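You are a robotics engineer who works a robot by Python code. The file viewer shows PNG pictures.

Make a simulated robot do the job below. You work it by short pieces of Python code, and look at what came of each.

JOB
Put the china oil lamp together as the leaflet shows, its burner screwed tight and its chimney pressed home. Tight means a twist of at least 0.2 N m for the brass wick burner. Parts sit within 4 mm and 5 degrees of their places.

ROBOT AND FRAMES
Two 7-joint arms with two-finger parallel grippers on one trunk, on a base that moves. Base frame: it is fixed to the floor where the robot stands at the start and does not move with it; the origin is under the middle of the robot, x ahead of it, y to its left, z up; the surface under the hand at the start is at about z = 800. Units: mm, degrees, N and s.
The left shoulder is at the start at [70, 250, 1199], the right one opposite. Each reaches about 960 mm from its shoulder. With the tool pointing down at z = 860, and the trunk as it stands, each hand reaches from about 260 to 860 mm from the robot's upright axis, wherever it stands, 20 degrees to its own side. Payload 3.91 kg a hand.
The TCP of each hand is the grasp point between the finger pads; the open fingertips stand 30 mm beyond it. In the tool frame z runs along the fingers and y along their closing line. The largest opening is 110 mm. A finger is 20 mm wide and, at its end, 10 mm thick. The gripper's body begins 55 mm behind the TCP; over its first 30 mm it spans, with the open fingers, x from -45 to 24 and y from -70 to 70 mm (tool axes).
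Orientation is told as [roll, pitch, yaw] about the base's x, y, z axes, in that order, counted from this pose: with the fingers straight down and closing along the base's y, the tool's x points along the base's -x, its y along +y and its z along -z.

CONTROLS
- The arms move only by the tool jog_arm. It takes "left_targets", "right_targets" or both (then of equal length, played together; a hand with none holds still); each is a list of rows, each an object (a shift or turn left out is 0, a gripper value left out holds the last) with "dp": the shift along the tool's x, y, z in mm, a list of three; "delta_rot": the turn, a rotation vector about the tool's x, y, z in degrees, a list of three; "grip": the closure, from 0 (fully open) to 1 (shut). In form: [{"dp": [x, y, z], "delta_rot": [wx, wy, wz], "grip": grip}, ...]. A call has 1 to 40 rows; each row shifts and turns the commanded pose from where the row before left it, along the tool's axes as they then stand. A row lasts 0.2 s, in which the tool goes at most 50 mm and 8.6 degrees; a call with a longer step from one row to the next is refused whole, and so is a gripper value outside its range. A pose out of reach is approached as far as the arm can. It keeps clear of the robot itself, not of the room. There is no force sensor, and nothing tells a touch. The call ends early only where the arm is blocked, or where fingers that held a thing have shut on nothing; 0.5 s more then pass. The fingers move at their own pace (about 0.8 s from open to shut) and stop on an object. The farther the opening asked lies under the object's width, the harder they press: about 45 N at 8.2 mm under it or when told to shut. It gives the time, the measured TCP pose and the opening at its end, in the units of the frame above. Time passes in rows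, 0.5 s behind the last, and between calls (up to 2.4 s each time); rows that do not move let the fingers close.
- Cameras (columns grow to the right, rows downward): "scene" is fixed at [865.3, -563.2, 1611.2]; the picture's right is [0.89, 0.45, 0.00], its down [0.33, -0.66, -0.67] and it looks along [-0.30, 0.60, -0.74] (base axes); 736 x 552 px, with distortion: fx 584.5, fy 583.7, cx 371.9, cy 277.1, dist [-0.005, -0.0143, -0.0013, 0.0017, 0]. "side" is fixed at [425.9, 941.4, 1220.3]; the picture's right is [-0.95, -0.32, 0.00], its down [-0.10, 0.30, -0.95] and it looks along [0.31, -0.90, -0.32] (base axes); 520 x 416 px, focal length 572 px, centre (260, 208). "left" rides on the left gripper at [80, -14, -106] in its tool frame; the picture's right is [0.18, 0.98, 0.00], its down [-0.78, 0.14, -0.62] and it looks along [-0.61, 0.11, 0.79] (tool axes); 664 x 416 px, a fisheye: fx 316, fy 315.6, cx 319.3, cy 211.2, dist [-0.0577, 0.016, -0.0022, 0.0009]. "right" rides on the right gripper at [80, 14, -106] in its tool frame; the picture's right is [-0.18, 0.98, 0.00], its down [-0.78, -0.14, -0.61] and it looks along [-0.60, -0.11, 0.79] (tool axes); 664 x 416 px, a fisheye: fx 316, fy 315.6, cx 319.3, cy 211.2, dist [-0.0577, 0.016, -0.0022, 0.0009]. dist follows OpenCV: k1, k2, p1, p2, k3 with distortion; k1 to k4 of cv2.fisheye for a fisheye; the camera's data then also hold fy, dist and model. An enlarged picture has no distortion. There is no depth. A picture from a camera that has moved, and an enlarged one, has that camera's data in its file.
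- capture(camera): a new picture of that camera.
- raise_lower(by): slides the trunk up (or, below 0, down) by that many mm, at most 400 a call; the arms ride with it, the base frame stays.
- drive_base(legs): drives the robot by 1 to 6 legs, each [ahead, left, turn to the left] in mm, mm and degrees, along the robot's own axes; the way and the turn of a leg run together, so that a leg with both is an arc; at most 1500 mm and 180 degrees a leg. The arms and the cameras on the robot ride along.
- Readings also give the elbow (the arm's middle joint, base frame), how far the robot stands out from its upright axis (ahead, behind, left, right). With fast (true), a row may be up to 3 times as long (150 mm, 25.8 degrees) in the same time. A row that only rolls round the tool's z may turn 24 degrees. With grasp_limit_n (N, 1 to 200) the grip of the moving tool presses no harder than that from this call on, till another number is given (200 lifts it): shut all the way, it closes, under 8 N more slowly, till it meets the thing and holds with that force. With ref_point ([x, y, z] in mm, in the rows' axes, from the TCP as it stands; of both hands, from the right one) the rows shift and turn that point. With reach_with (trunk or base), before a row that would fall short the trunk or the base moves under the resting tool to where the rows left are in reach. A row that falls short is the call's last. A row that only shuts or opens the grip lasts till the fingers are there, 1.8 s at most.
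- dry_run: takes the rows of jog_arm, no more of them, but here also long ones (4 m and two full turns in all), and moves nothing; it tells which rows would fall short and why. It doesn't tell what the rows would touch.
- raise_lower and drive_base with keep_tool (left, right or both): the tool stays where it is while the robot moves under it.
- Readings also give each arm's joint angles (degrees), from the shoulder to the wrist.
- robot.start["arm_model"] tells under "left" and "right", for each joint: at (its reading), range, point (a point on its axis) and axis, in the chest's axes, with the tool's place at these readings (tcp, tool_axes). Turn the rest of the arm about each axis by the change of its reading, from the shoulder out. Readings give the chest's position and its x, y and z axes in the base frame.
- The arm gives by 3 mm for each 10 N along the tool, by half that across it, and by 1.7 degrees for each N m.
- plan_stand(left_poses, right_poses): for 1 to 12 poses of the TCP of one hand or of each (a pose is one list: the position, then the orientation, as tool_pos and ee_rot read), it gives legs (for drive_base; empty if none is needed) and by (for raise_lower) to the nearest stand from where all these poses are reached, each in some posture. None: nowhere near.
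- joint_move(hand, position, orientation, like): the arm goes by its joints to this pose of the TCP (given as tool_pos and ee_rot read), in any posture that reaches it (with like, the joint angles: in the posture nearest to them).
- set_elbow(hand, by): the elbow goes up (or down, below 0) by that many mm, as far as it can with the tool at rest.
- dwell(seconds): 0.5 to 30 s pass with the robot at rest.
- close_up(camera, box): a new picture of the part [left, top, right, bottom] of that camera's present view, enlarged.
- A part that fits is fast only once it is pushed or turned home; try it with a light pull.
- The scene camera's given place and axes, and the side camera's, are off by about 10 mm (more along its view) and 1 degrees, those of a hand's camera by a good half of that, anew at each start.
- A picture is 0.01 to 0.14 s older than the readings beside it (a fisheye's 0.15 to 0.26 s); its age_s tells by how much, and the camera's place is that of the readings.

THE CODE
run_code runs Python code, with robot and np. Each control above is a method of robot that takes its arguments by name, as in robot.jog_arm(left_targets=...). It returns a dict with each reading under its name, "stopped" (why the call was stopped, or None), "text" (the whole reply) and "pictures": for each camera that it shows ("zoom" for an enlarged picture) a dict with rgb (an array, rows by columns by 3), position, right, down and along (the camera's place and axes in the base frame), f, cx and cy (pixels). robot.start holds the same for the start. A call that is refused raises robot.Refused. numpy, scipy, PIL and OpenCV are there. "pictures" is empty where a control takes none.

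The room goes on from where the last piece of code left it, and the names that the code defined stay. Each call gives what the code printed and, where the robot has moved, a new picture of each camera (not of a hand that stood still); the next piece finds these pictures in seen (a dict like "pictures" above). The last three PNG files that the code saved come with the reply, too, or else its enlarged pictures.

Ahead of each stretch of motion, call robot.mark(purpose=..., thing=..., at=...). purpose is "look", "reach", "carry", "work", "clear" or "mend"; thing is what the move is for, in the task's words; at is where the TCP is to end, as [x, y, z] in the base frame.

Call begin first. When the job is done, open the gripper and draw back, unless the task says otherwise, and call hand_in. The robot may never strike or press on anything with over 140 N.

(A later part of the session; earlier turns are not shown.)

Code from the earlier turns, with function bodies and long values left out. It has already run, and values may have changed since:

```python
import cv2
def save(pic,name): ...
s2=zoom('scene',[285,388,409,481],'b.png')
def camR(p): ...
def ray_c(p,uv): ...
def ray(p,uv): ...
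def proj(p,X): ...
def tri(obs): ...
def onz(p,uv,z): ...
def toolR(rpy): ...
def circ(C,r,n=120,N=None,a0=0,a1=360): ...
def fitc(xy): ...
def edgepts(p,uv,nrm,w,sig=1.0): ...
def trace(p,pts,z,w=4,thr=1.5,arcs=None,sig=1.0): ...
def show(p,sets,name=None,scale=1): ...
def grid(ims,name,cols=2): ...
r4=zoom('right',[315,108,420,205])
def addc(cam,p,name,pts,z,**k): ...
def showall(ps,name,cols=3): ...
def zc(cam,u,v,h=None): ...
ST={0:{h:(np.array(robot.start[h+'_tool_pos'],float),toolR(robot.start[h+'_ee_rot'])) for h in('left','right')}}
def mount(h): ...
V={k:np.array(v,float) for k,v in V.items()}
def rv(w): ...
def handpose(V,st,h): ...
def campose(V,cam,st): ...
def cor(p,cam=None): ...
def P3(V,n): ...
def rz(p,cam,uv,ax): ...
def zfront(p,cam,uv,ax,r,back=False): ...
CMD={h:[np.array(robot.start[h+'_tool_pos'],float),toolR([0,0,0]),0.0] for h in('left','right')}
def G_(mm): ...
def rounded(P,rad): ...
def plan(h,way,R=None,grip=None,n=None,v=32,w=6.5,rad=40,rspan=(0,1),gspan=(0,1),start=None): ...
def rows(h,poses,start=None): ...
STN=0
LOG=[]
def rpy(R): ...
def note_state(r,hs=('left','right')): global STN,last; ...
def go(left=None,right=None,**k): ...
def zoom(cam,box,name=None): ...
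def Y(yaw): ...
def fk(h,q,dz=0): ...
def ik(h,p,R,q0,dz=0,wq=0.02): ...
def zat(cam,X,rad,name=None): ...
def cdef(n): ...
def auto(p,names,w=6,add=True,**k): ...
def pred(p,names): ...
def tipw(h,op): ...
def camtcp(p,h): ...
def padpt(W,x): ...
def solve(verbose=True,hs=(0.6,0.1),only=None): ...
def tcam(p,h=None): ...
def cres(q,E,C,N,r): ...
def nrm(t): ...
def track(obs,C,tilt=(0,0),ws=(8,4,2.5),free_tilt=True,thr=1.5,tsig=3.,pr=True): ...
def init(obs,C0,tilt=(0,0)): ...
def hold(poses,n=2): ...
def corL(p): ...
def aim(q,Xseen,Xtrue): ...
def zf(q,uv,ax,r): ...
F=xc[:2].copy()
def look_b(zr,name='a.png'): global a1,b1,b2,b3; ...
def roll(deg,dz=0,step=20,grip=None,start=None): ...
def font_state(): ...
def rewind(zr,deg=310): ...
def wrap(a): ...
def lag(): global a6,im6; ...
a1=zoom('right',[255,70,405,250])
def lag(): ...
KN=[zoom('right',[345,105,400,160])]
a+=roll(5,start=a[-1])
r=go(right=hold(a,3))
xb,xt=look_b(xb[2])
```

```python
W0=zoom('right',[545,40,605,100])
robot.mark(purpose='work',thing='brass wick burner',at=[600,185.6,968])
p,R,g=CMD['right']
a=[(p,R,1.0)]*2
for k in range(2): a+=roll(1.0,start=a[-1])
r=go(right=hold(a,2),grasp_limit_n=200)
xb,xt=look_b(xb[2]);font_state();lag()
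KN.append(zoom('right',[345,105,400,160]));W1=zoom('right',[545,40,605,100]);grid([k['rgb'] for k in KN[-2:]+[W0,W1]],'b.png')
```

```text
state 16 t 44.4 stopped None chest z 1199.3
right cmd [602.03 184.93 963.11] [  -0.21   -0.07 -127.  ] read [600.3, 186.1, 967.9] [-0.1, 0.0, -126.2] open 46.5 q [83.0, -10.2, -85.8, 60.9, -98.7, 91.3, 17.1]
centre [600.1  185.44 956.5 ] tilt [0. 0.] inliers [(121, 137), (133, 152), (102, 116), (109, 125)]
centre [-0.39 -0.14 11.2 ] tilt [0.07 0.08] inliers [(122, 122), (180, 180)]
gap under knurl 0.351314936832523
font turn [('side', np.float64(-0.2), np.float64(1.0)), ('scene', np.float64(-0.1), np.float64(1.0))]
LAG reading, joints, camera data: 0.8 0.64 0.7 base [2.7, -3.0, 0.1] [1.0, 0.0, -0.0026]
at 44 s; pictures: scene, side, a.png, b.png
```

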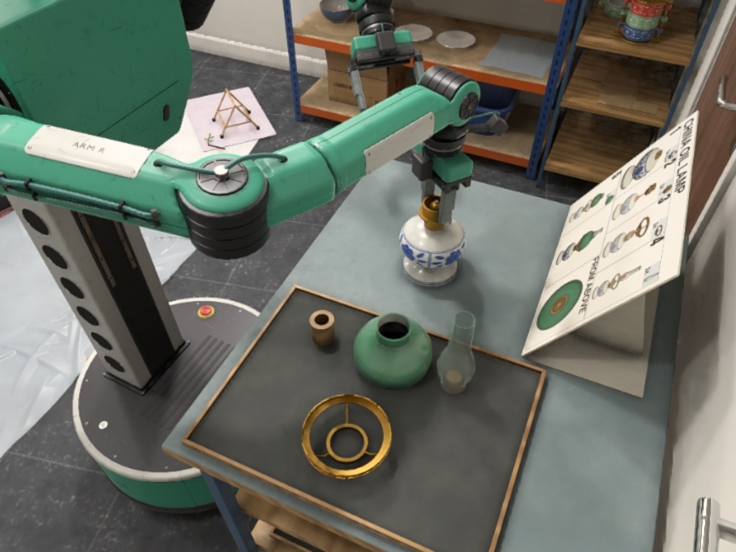

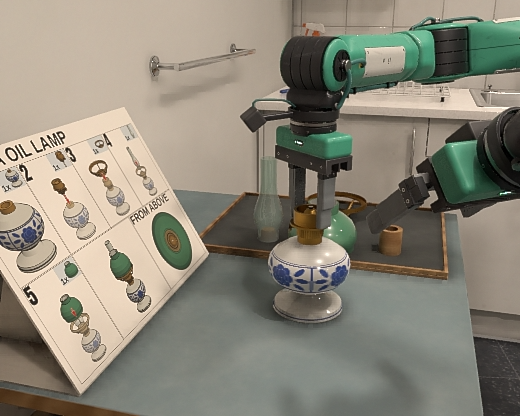

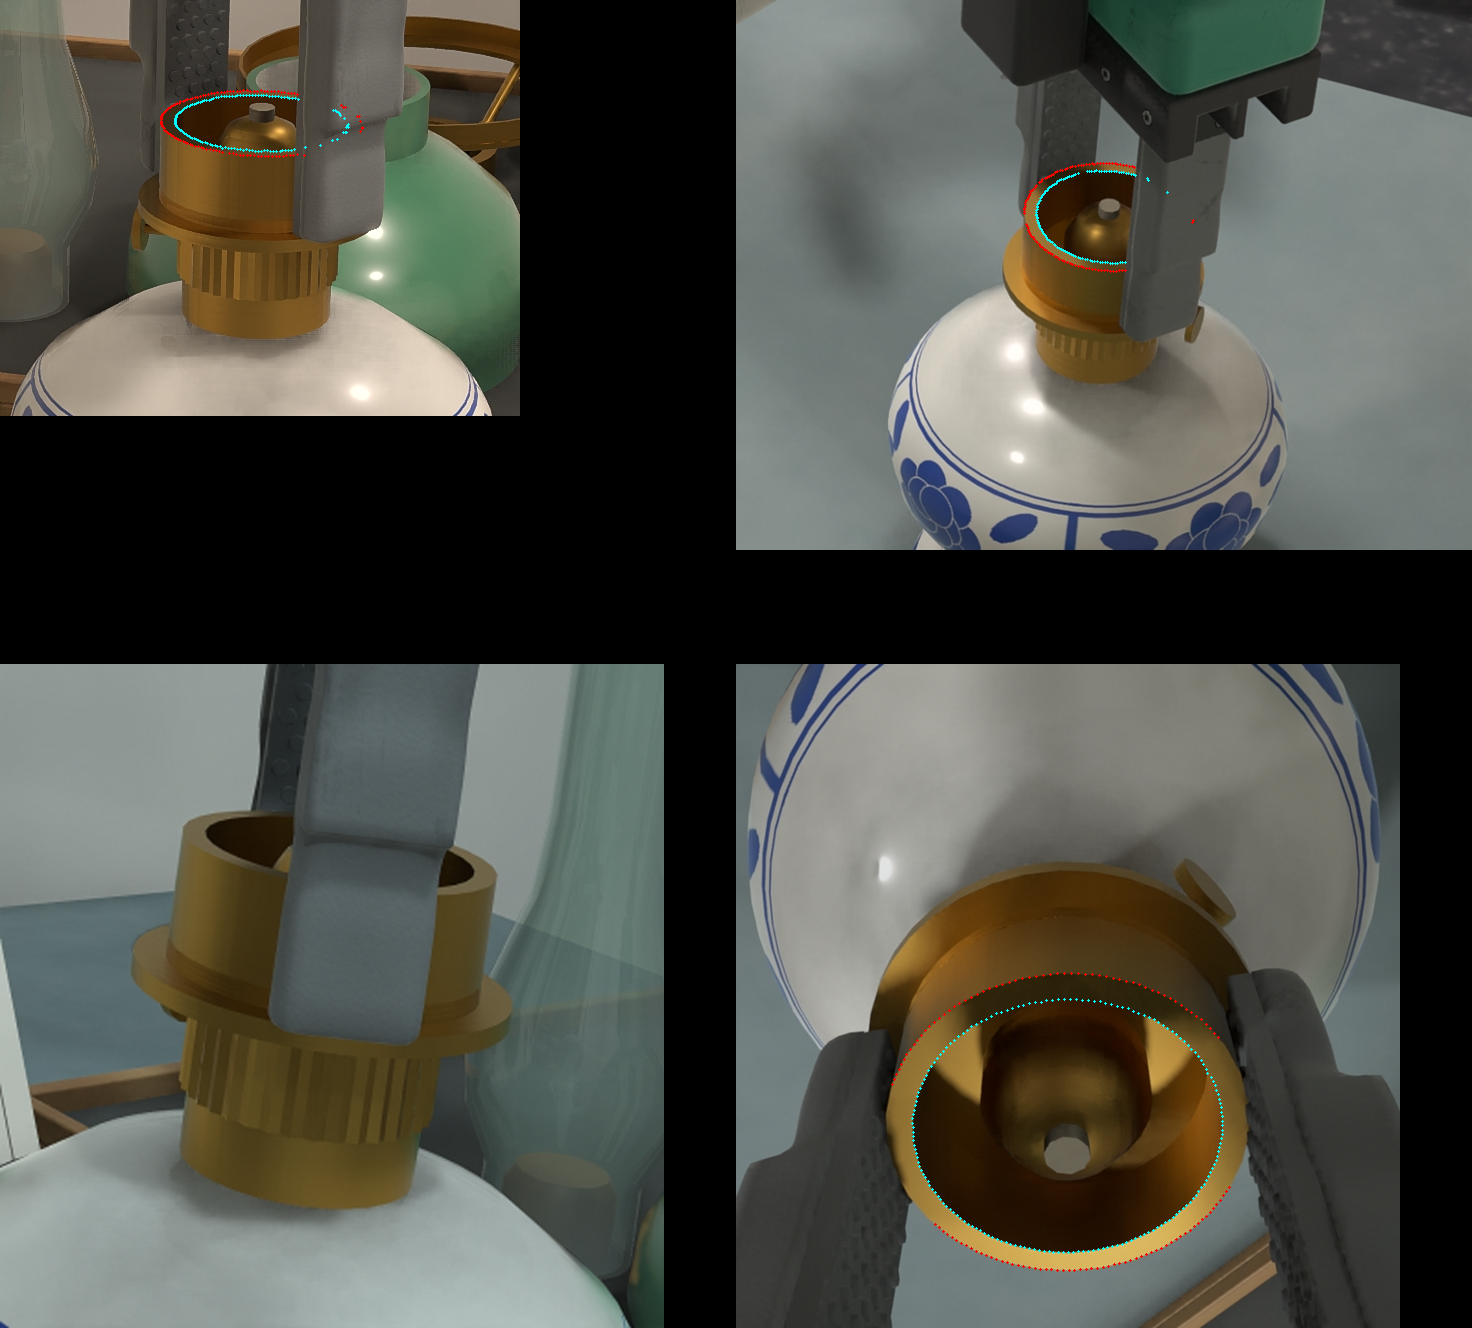

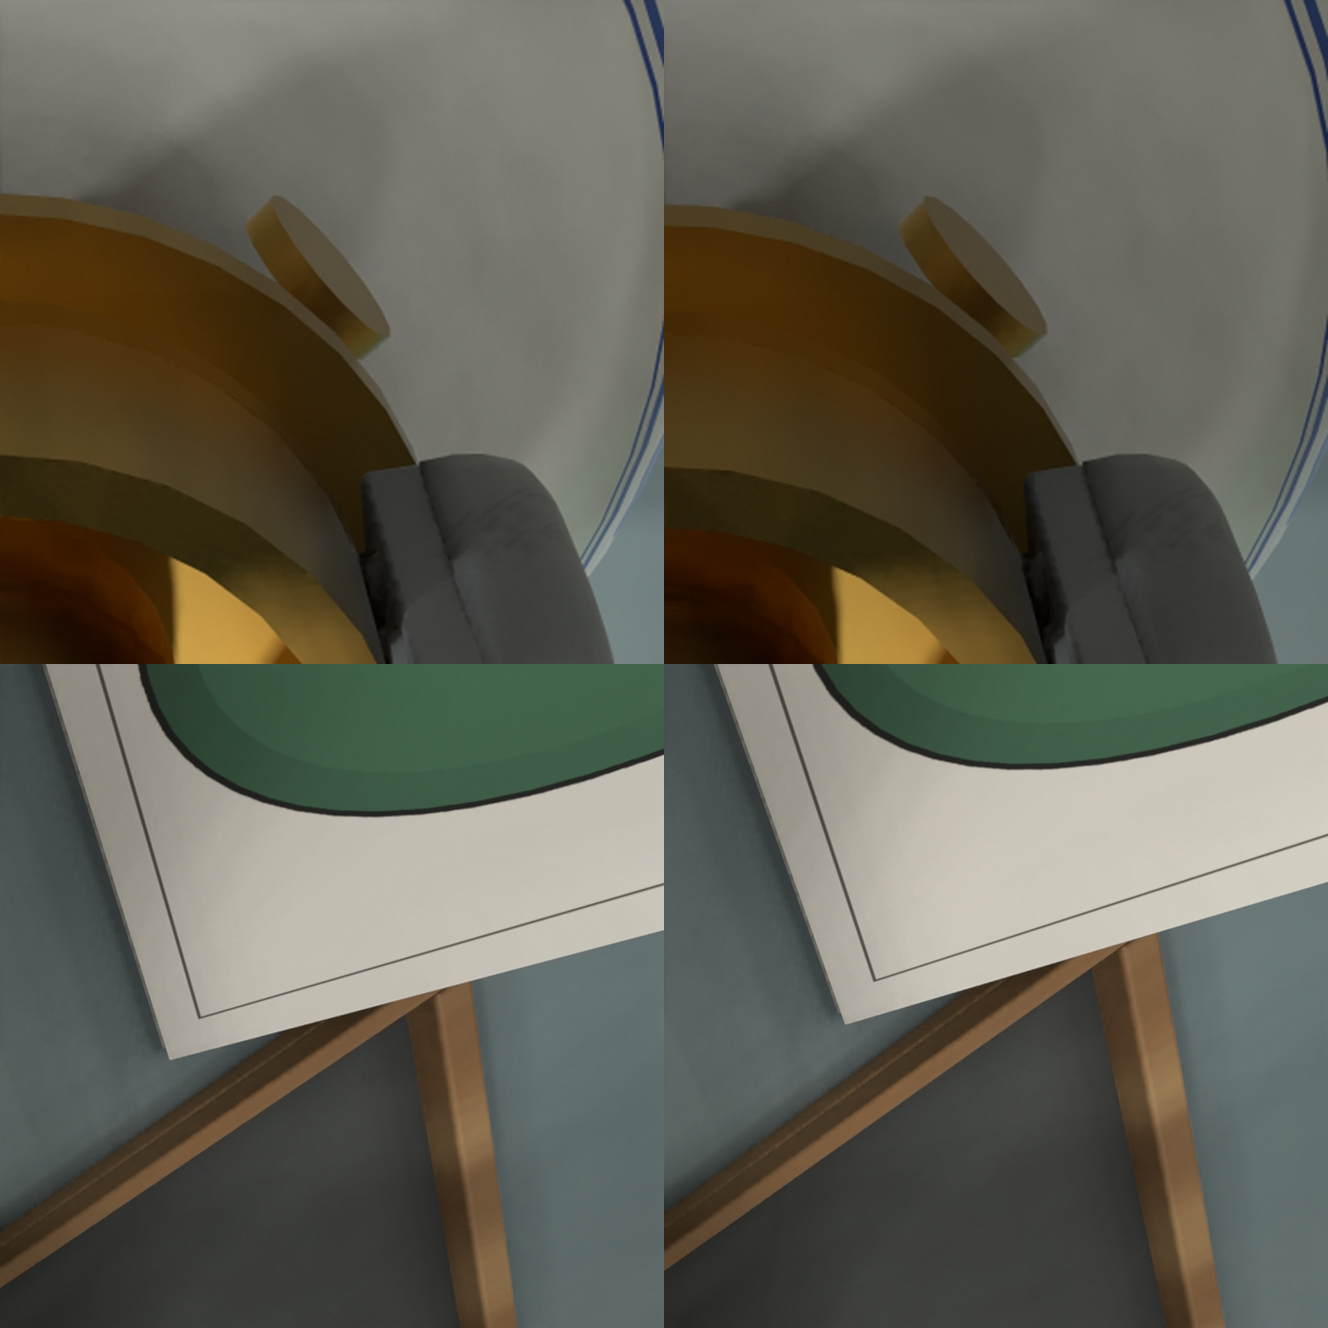

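```python
robot.mark(purpose='work',thing='brass wick burner',at=[600,185.6,967.8])
p,R,g=CMD['right']
a=[(p+[0,0,-2.5],R,1.0),(p+[0,0,-5],R,1.0)]
for k in range(2): a+=roll(2.0,start=a[-1])
r=go(right=hold(a,2))
xb,xt=look_b(xb[2]);font_state();lag()
KN.append(zoom('right',[345,105,400,160]));W2=zoom('right',[545,30,605,90]);W2b=zoom('right',[10,100,70,160]);grid([k['rgb'] for k in KN[-2:]+[W2,W2b]],'b.png')
print([(s,rd['chest position'],rd['chest axes'][0][2]) for s,_,rd in LOG[-6:]])
```

```text
state 17 t 45.7 stopped None chest z 1198.3
right cmd [602.03 184.93 958.11] [  -0.21   -0.09 -131.  ] read [600.9, 186.4, 967.3] [-0.1, 0.1, -130.3] open 46.2 q [82.9, -10.3, -85.7, 60.9, -98.9, 91.2, 21.0]
centre [600.09 185.44 956.48] tilt [0. 0.] inliers [(119, 132), (126, 151), (96, 112), (102, 110)]
centre [ 0.29 -0.23 11.16] tilt [0.04 0.04] inliers [(122, 122), (180, 180)]
gap under knurl 0.3372832708066653
font turn [('side', np.float64(-0.3), np.float64(1.0)), ('scene', np.float64(-0.2), np.float64(0.99))]
LAG reading, joints, camera data: 0.7 0.82 0.69 base [2.7, -3.0, 0.1] [1.0, -0.0001, -0.0015]
[(12, [2.9, 3.0, 1197.8], -0.0028), (13, [2.6, 2.5, 1197.0], -0.0029), (14, [4.0, 2.8, 1199.3], -0.0021), (15, [4.4, 2.9, 1199.3], -0.0025), (16, [4.5, 3.1, 1199.3], -0.0026), (17, [1.6, 2.7, 1198.3], -0.0015)]
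at 46 s; pictures: scene, right, side, a.png, b.png
```

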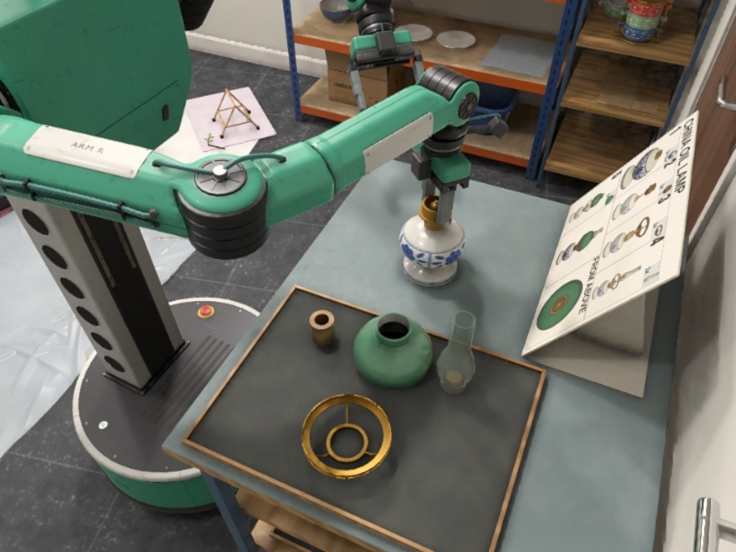

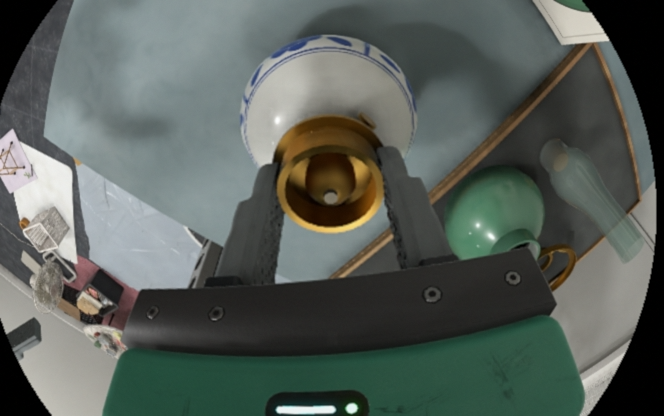

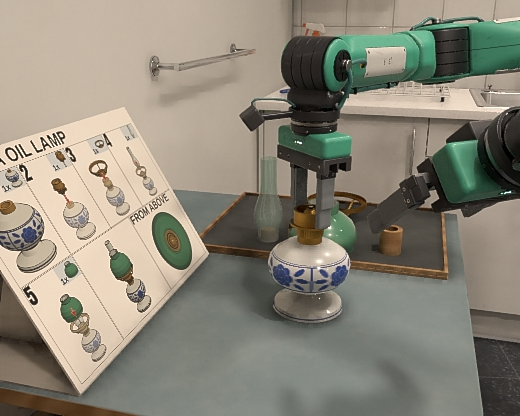

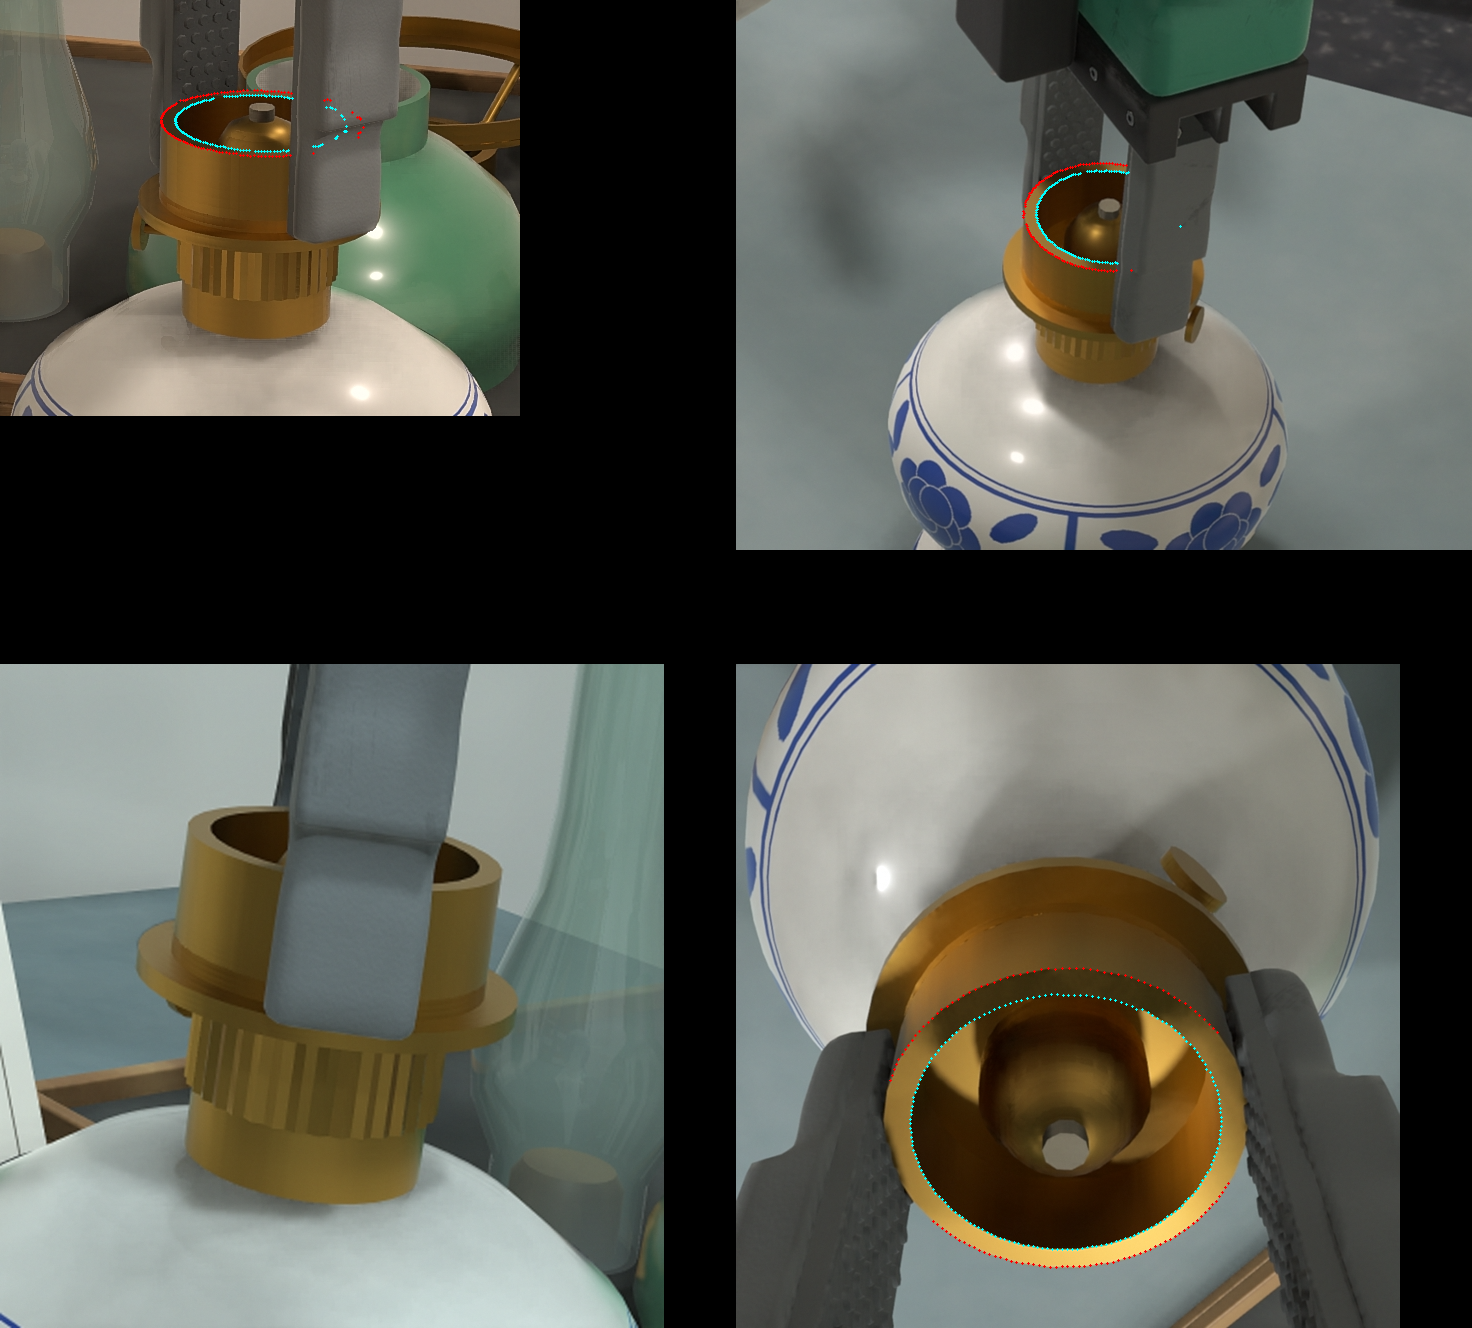

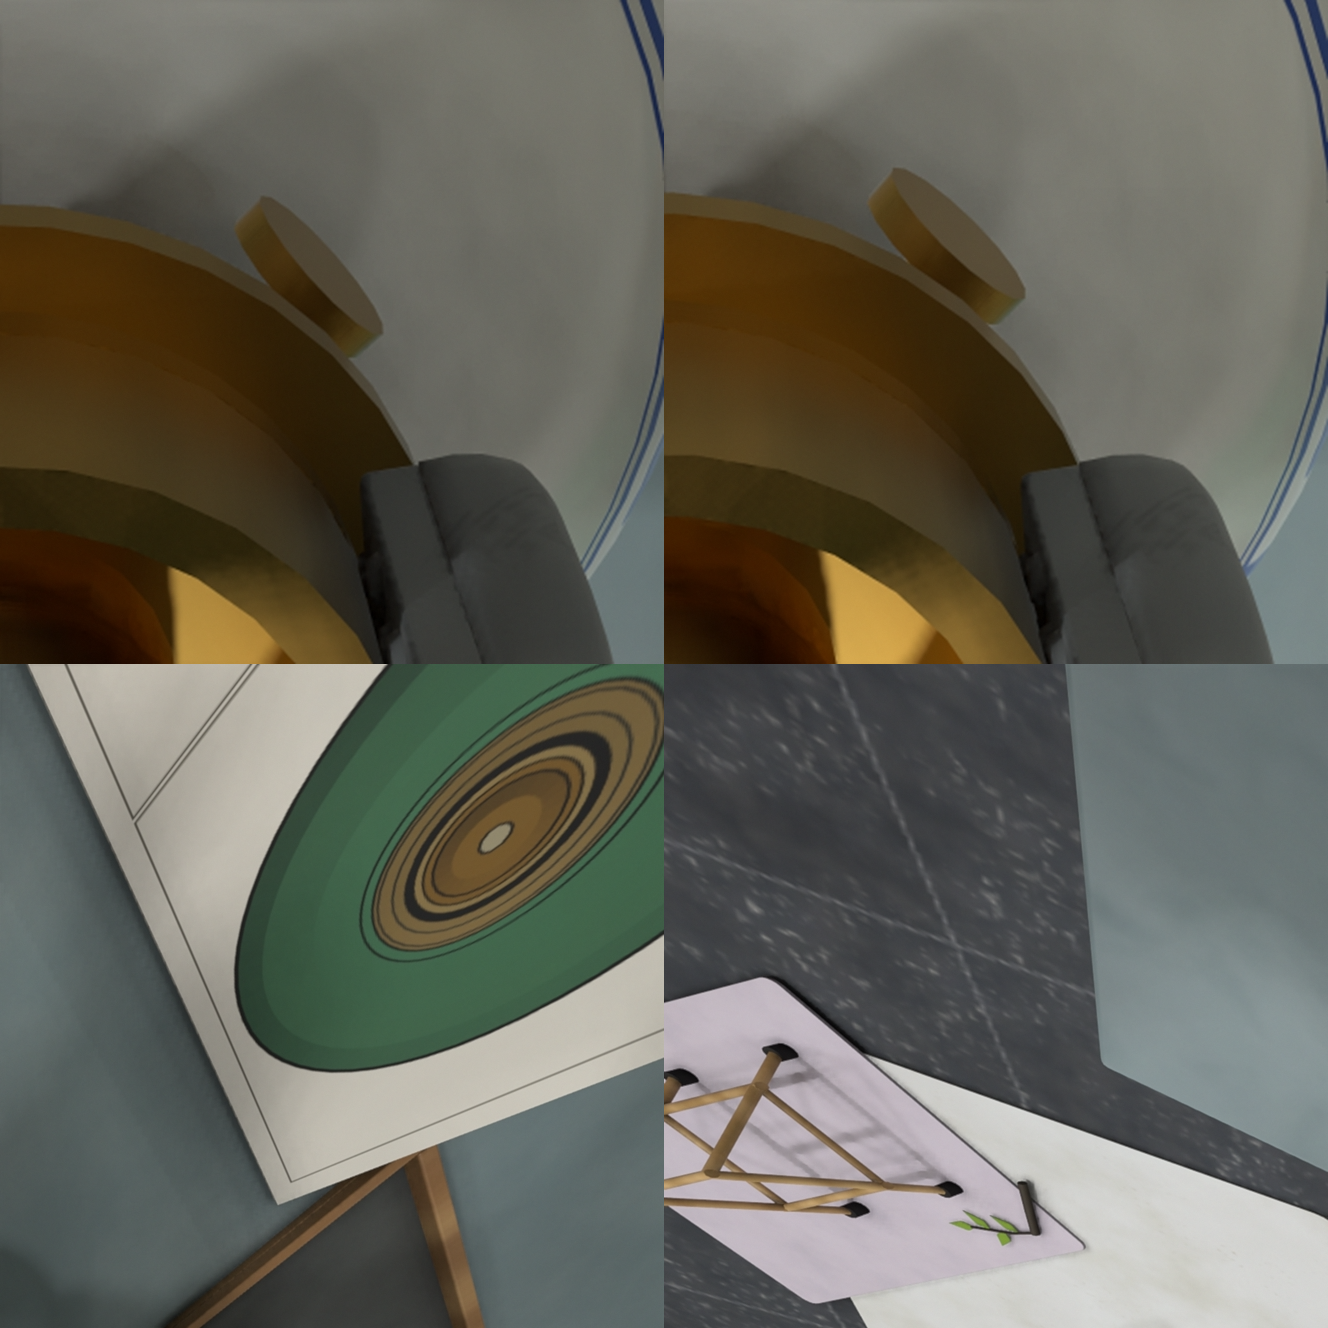

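```python
robot.mark(purpose='clear',thing='brass wick burner',at=[600,185.6,969])
p,R,g=CMD['right'];p2=np.r_[p[:2],967.0]
r=go(right=hold([((p+p2)/2,R,1.0),(p2,R,1.0),(p2,R,G_(70))],2))
xb,xt=look_b(xb[2]);font_state();lag()
W3=zoom('right',[545,30,605,90]);W3b=zoom('right',[10,100,70,160])
def shift(A,B,uv,h=40):
    g=lambda p:cv2.cvtColor(p['rgb'],cv2.COLOR_RGB2GRAY).astype(np.float32)
    u,v=uv;m=cv2.matchTemplate(g(B)[v-h-30:v+h+30,u-h-30:u+h+30],g(A)[v-h:v+h,u-h:u+h],cv2.TM_CCOEFF_NORMED);j,i=np.unravel_index(m.argmax(),m.shape)
    sp=lambda a,b,c:.5*(a-c)/(a-2*b+c)
    return np.array([u+i-30+sp(*m[j,i-1:i+2]),v+j-30+sp(*m[j-1:j+2,i])])
for A,Bb,uv in((W2,W3,(290,518)),(W2,W3,(495,173)),(W2b,W3b,(440,398)),(W2b,W3b,(115,388))):
    d0=ray(tcam(A),uv)[0];d1=ray(tcam(Bb),shift(A,Bb,uv))[0]
    print('azimuth change',np.degrees(np.arctan2(d1[1],d1[0])-np.arctan2(d0[1],d0[0])).round(2))
```

```text
state 18 t 47.0 stopped None chest z 1199.8
right cmd [602.03 184.93 967.  ] [  -0.21   -0.09 -131.  ] read [599.6, 186.1, 969.3] [0.1, 0.1, -131.0] open 70.1 q [83.0, -10.0, -85.6, 61.6, -98.8, 91.4, 22.0]
centre [600.1  185.46 956.49] tilt [0. 0.] inliers [(136, 159), (137, 144), (117, 130), (124, 137)]
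centre [ 0.88 -0.62 12.25] tilt [0.08 0.04] inliers [(122, 122), (179, 180)]
gap under knurl 0.34928889754405645
font turn [('side', np.float64(-0.3), np.float64(1.0)), ('scene', np.float64(-0.2), np.float64(0.99))]
LAG reading, joints, camera data: 0.0 0.2 -0.02 base [2.7, -3.0, 0.1] [1.0, 0.0, -0.0031]
azimuth change -1.04
azimuth change -1.22
azimuth change -0.7
azimuth change -0.82
at 47 s; pictures: scene, right, side, a.png
```

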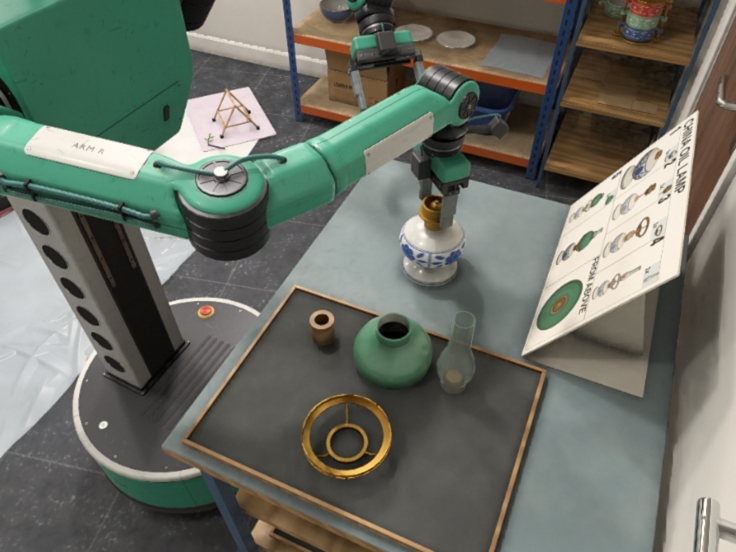

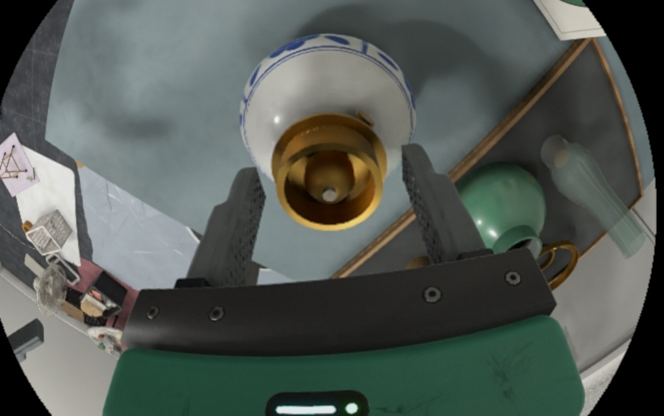

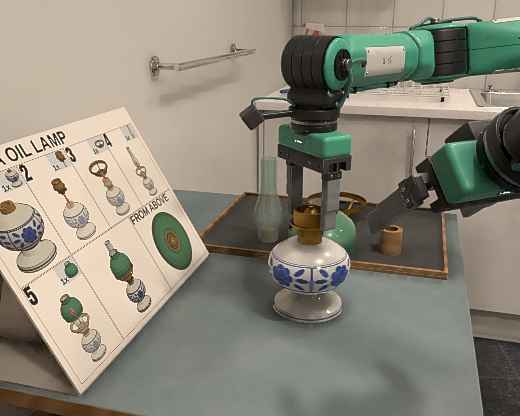

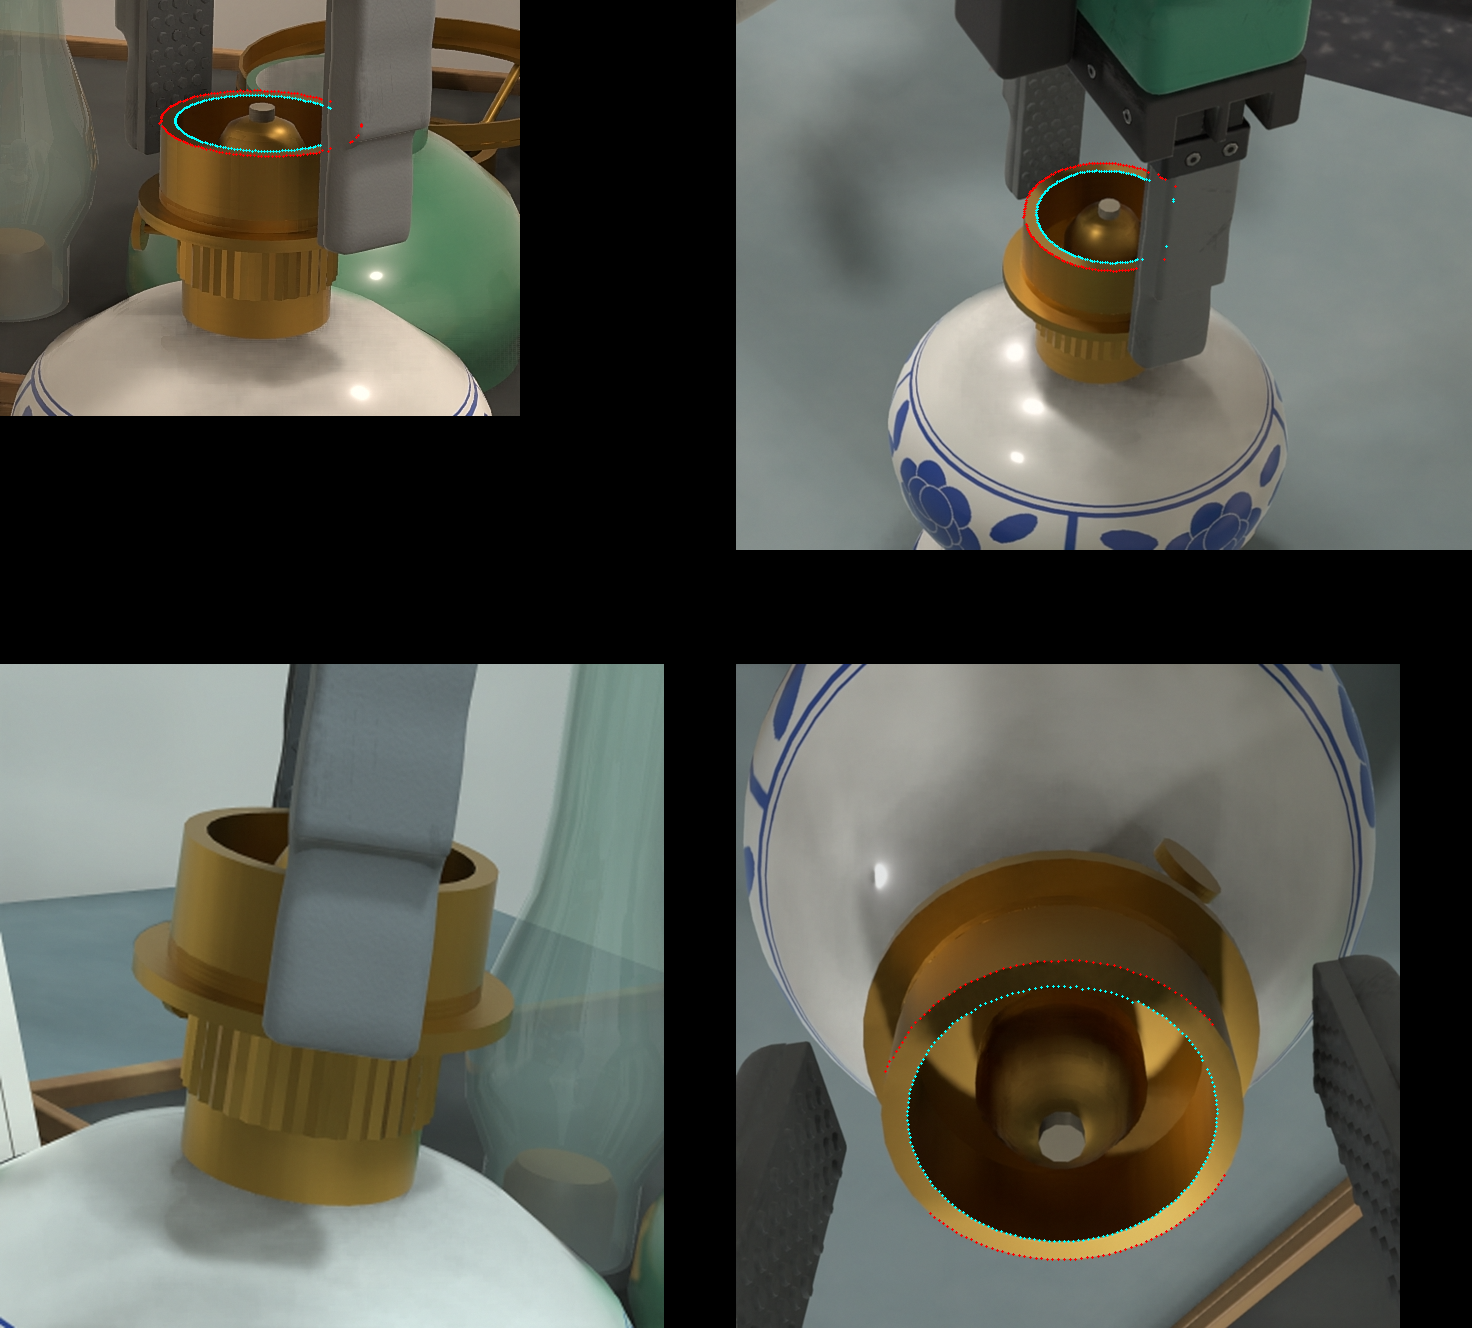

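```python
LAMP=xb[:3].copy()
G=V['ring'];X=onz(cor(s2,'scene'),[(364,92),(195,405),(548,390)],834)
az=np.degrees(np.arctan2(X[:,1]-G[1],X[:,0]-G[0]));print(az)
X=onz(cor(r4,'right'),[(322,520),(138,276),(474,229)],834)
az2=np.degrees(np.arctan2(X[:,1]-G[1],X[:,0]-G[0]));print(az2)
yr=np.mean(np.r_[az,az2]%120 if (np.r_[az,az2]%120).max()<60 else (np.r_[az,az2]+60)%120-60)-60;print('yaw',yr)
TILT=toolR([0.2,0.1,45])@Y(45).T
def YT(y): return TILT@Y(y)
p,R,g=CMD['right'];off=np.array([2.0,0,-1.7])
tgt=np.r_[G,882]+off
pr=hold(plan('right',[p+[0,0,62],np.r_[tgt[:2],985],tgt],YT(yr),G_(67),rad=[34,75],v=36,rspan=(.06,.9),gspan=(.2,1)))
t=robot.dry_run(right_targets=rows('right',pr))['text'];print(len(pr),t)
if 'every row' in t:
    robot.mark(purpose='reach',thing='shade ring',at=[637,-209.4,838.7])
    r=go(right=pr)
    a1=zoom('right',[225,60,435,260]);q=tcam(a1)
    T,R=ST[STN]['right'];C=R.T@(cdef('hub_o')[0]-T);print(C)
    RING=[(0,29.9),(0,24.95),(-20.9,52.66)]
    xt,im=track([(q,RING)],C,ws=(7,5,3));grid(im,'a.png',1)
```

```text
[ 118.94 -114.79   -4.82]
[  -1.13 -125.35  122.83]
yaw -60.71899005353977
22 every row is in reach
state 19 t 51.5 stopped None chest z 1200.5
right cmd [ 638.98 -209.44  880.3 ] [ -0.15   0.17 -60.72] read [638.6, -208.5, 881.8] [-0.1, -0.1, -60.6] open 67.2 q [74.9, 38.0, -86.3, 88.2, -101.8, 84.0, -69.0]
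[ 0.09 -1.76 65.29]
centre [ 4.62 -2.86 59.66] tilt [-0.36  6.64] inliers [(9, 31), (20, 50), (18, 35)]
at 52 s; pictures: scene, right, side, a.png
```

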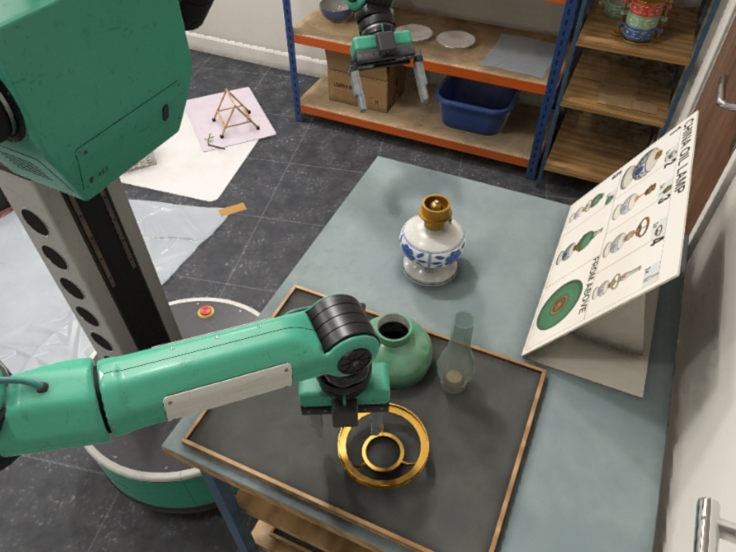

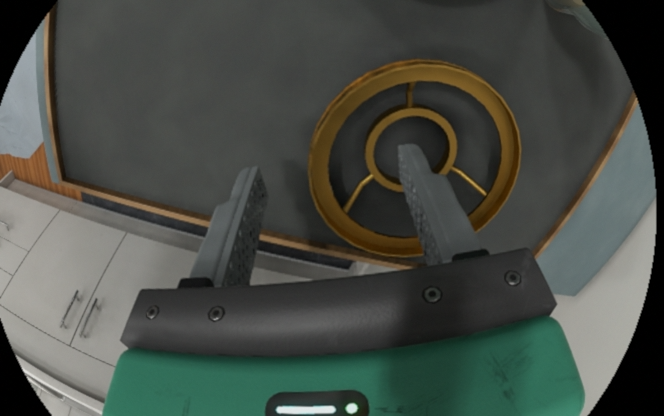

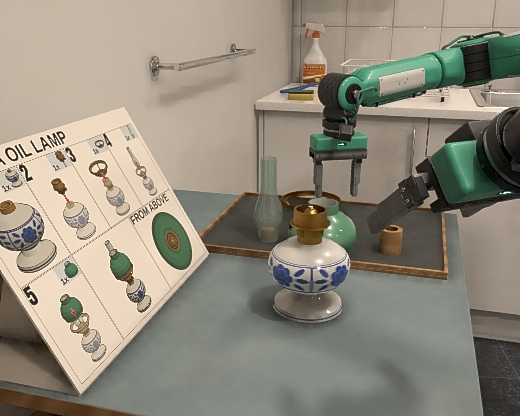

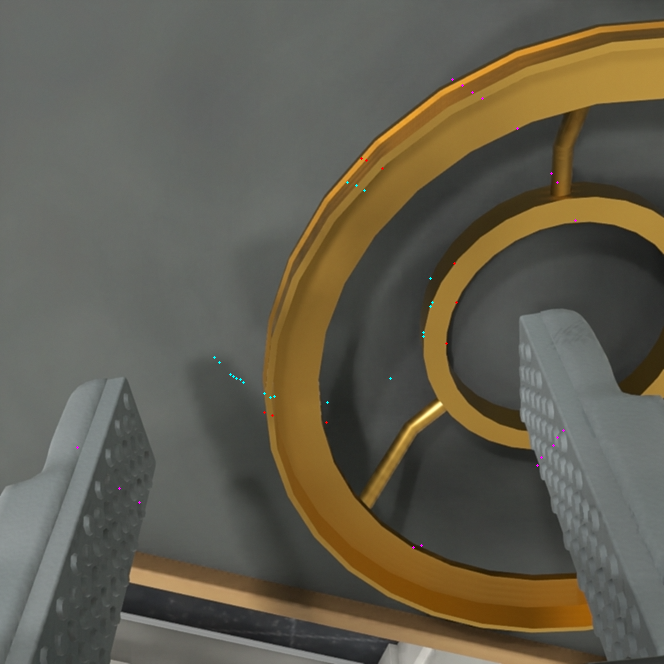

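```python
a1=zoom('right',[300,50,530,265]);s6=zoom('scene',[322,398,446,491])
X=onz(cor(seen['scene'],'scene'),[(383,452)],816.5)[0];print(X)
RW=[(0,29.9),(0,24.95),(20.9,52.66)]
xr,im=track([(cor(s6),RW)],X,ws=(8,5,3),free_tilt=False)
Xs=onz(cor(s6),proj(cor(s6),xr[:3]),816.5)[0];print('scene on plane',Xs)
T,R=ST[STN]['right'];C=R.T@(Xs-T);print(C)
xt,im2=track([(tcam(a1),RING)],C,ws=(7,5,3));print('by hand camera',T+R@xt[:3])
b1=zat('side',cdef('sh_o')[0],50);b2=zat('scene',cdef('sh_o')[0],50)
xs,_=track([(cor(b2),[(0,27.96),(0,25.06)])],cdef('sh_o')[0],ws=(5,3),free_tilt=False);print('shade',onz(cor(b2),proj(cor(b2),xs[:3]),V['zsh'][0]),V['sh'])
b1=zat('side',cdef('ch_o')[0],50);b2=zat('scene',cdef('ch_o')[0],50)
xs,im3=track([(cor(b2),[(0,15.88)]),(cor(b1),[(0,15.88)])],cdef('ch_o')[0],ws=(3,2.5),free_tilt=False,thr=.7);print('chimney',V['ch'])
b1=zat('side',LAMP,50);b2=zat('scene',LAMP,50)
xs,_=track([(cor(b1),[(0,23.95),(0,20.43)]),(cor(b2),[(0,23.95),(0,20.43)])],LAMP,ws=(4,2.5),free_tilt=False)
grid(im+im2+im3,'a.png')
```

```text
[ 690.45 -199.7   816.5 ]
centre [ 690.09 -199.13  817.17] tilt [0. 0.] inliers [(169, 174), (180, 180), (158, 172)]
scene on plane [ 689.95 -198.83  816.5 ]
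[-16.67  49.59  65.24]
centre [-15.8   49.51  65.71] tilt [0.08 0.18] inliers [(152, 159), (154, 164), (162, 165)]
by hand camera [ 689.45 -198.11  816.03]
centre [629.61 -41.08 891.88] tilt [0. 0.] inliers [(158, 166), (172, 180)]
shade [[629.8  -41.51 892.48]] [629.76 -41.45]
centre [735.35 -40.99 967.38] tilt [0. 0.] inliers [(172, 180), (135, 180)]
chimney [735.32 -40.87]
centre [600.08 185.49 956.5 ] tilt [0. 0.] inliers [(171, 179), (180, 180), (175, 180), (180, 180)]
at 52 s; pictures: a.png
```

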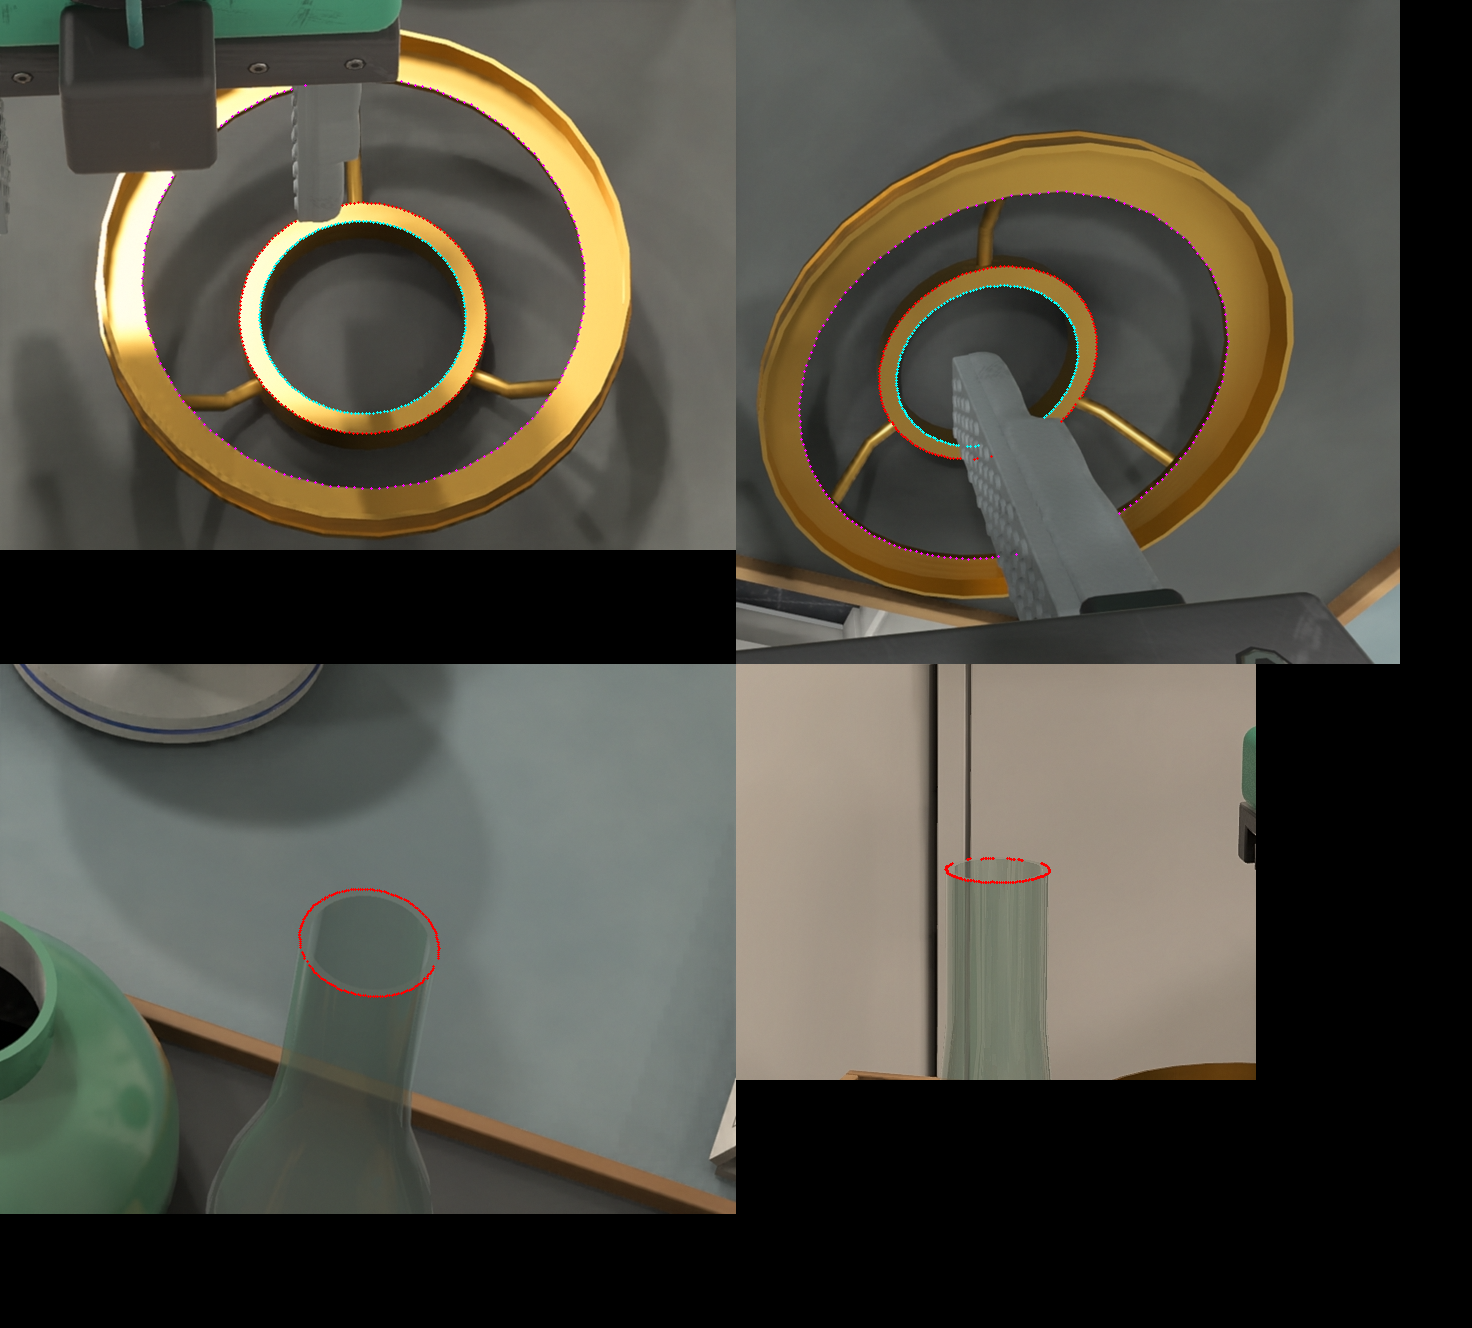

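```python
q=tcam(a1);X=onz(q,[(257,203),(103,498),(435,461)],xt[2]-17.5);print('spokes in tool',np.degrees(np.arctan2(X[:,1]-xt[1],X[:,0]-xt[0])))
X=onz(q,[(249,262),(156,428),(345,404)],xt[2]+2);print('roots',np.degrees(np.arctan2(X[:,1]-xt[1],X[:,0]-xt[0])))
p,R,g=CMD['right'];tgt=p+R@[xt[0],xt[1],0];tgt[2]=p[2]
robot.mark(purpose='reach',thing='shade ring',at=[690,-198.8,838.7])
r=go(right=hold(plan('right',[(p+tgt)/2+[0,0,6],tgt],n=4,rad=30),3))
a1=zoom('right',[215,50,445,260]);q=tcam(a1)
xt,im=track([(q,RING)],[0,0,65.7],ws=(7,5,3));grid(im,'a.png',1)
```

```text
spokes in tool [  -3.38 -118.24  119.37]
roots [  -0.11 -119.89  120.16]
state 20 t 53.0 stopped None chest z 1200.5
right cmd [ 689.9 -199.   880.3] [ -0.15   0.17 -60.72] read [689.9, -197.0, 881.6] [-0.1, -0.1, -60.6] open 67.2 q [75.9, 31.6, -85.8, 76.0, -100.9, 84.0, -74.9]
centre [-0.46 -0.19 65.78] tilt [0.08 0.25] inliers [(178, 180), (180, 180), (153, 166)]
at 53 s; pictures: scene, right, side, a.png
```

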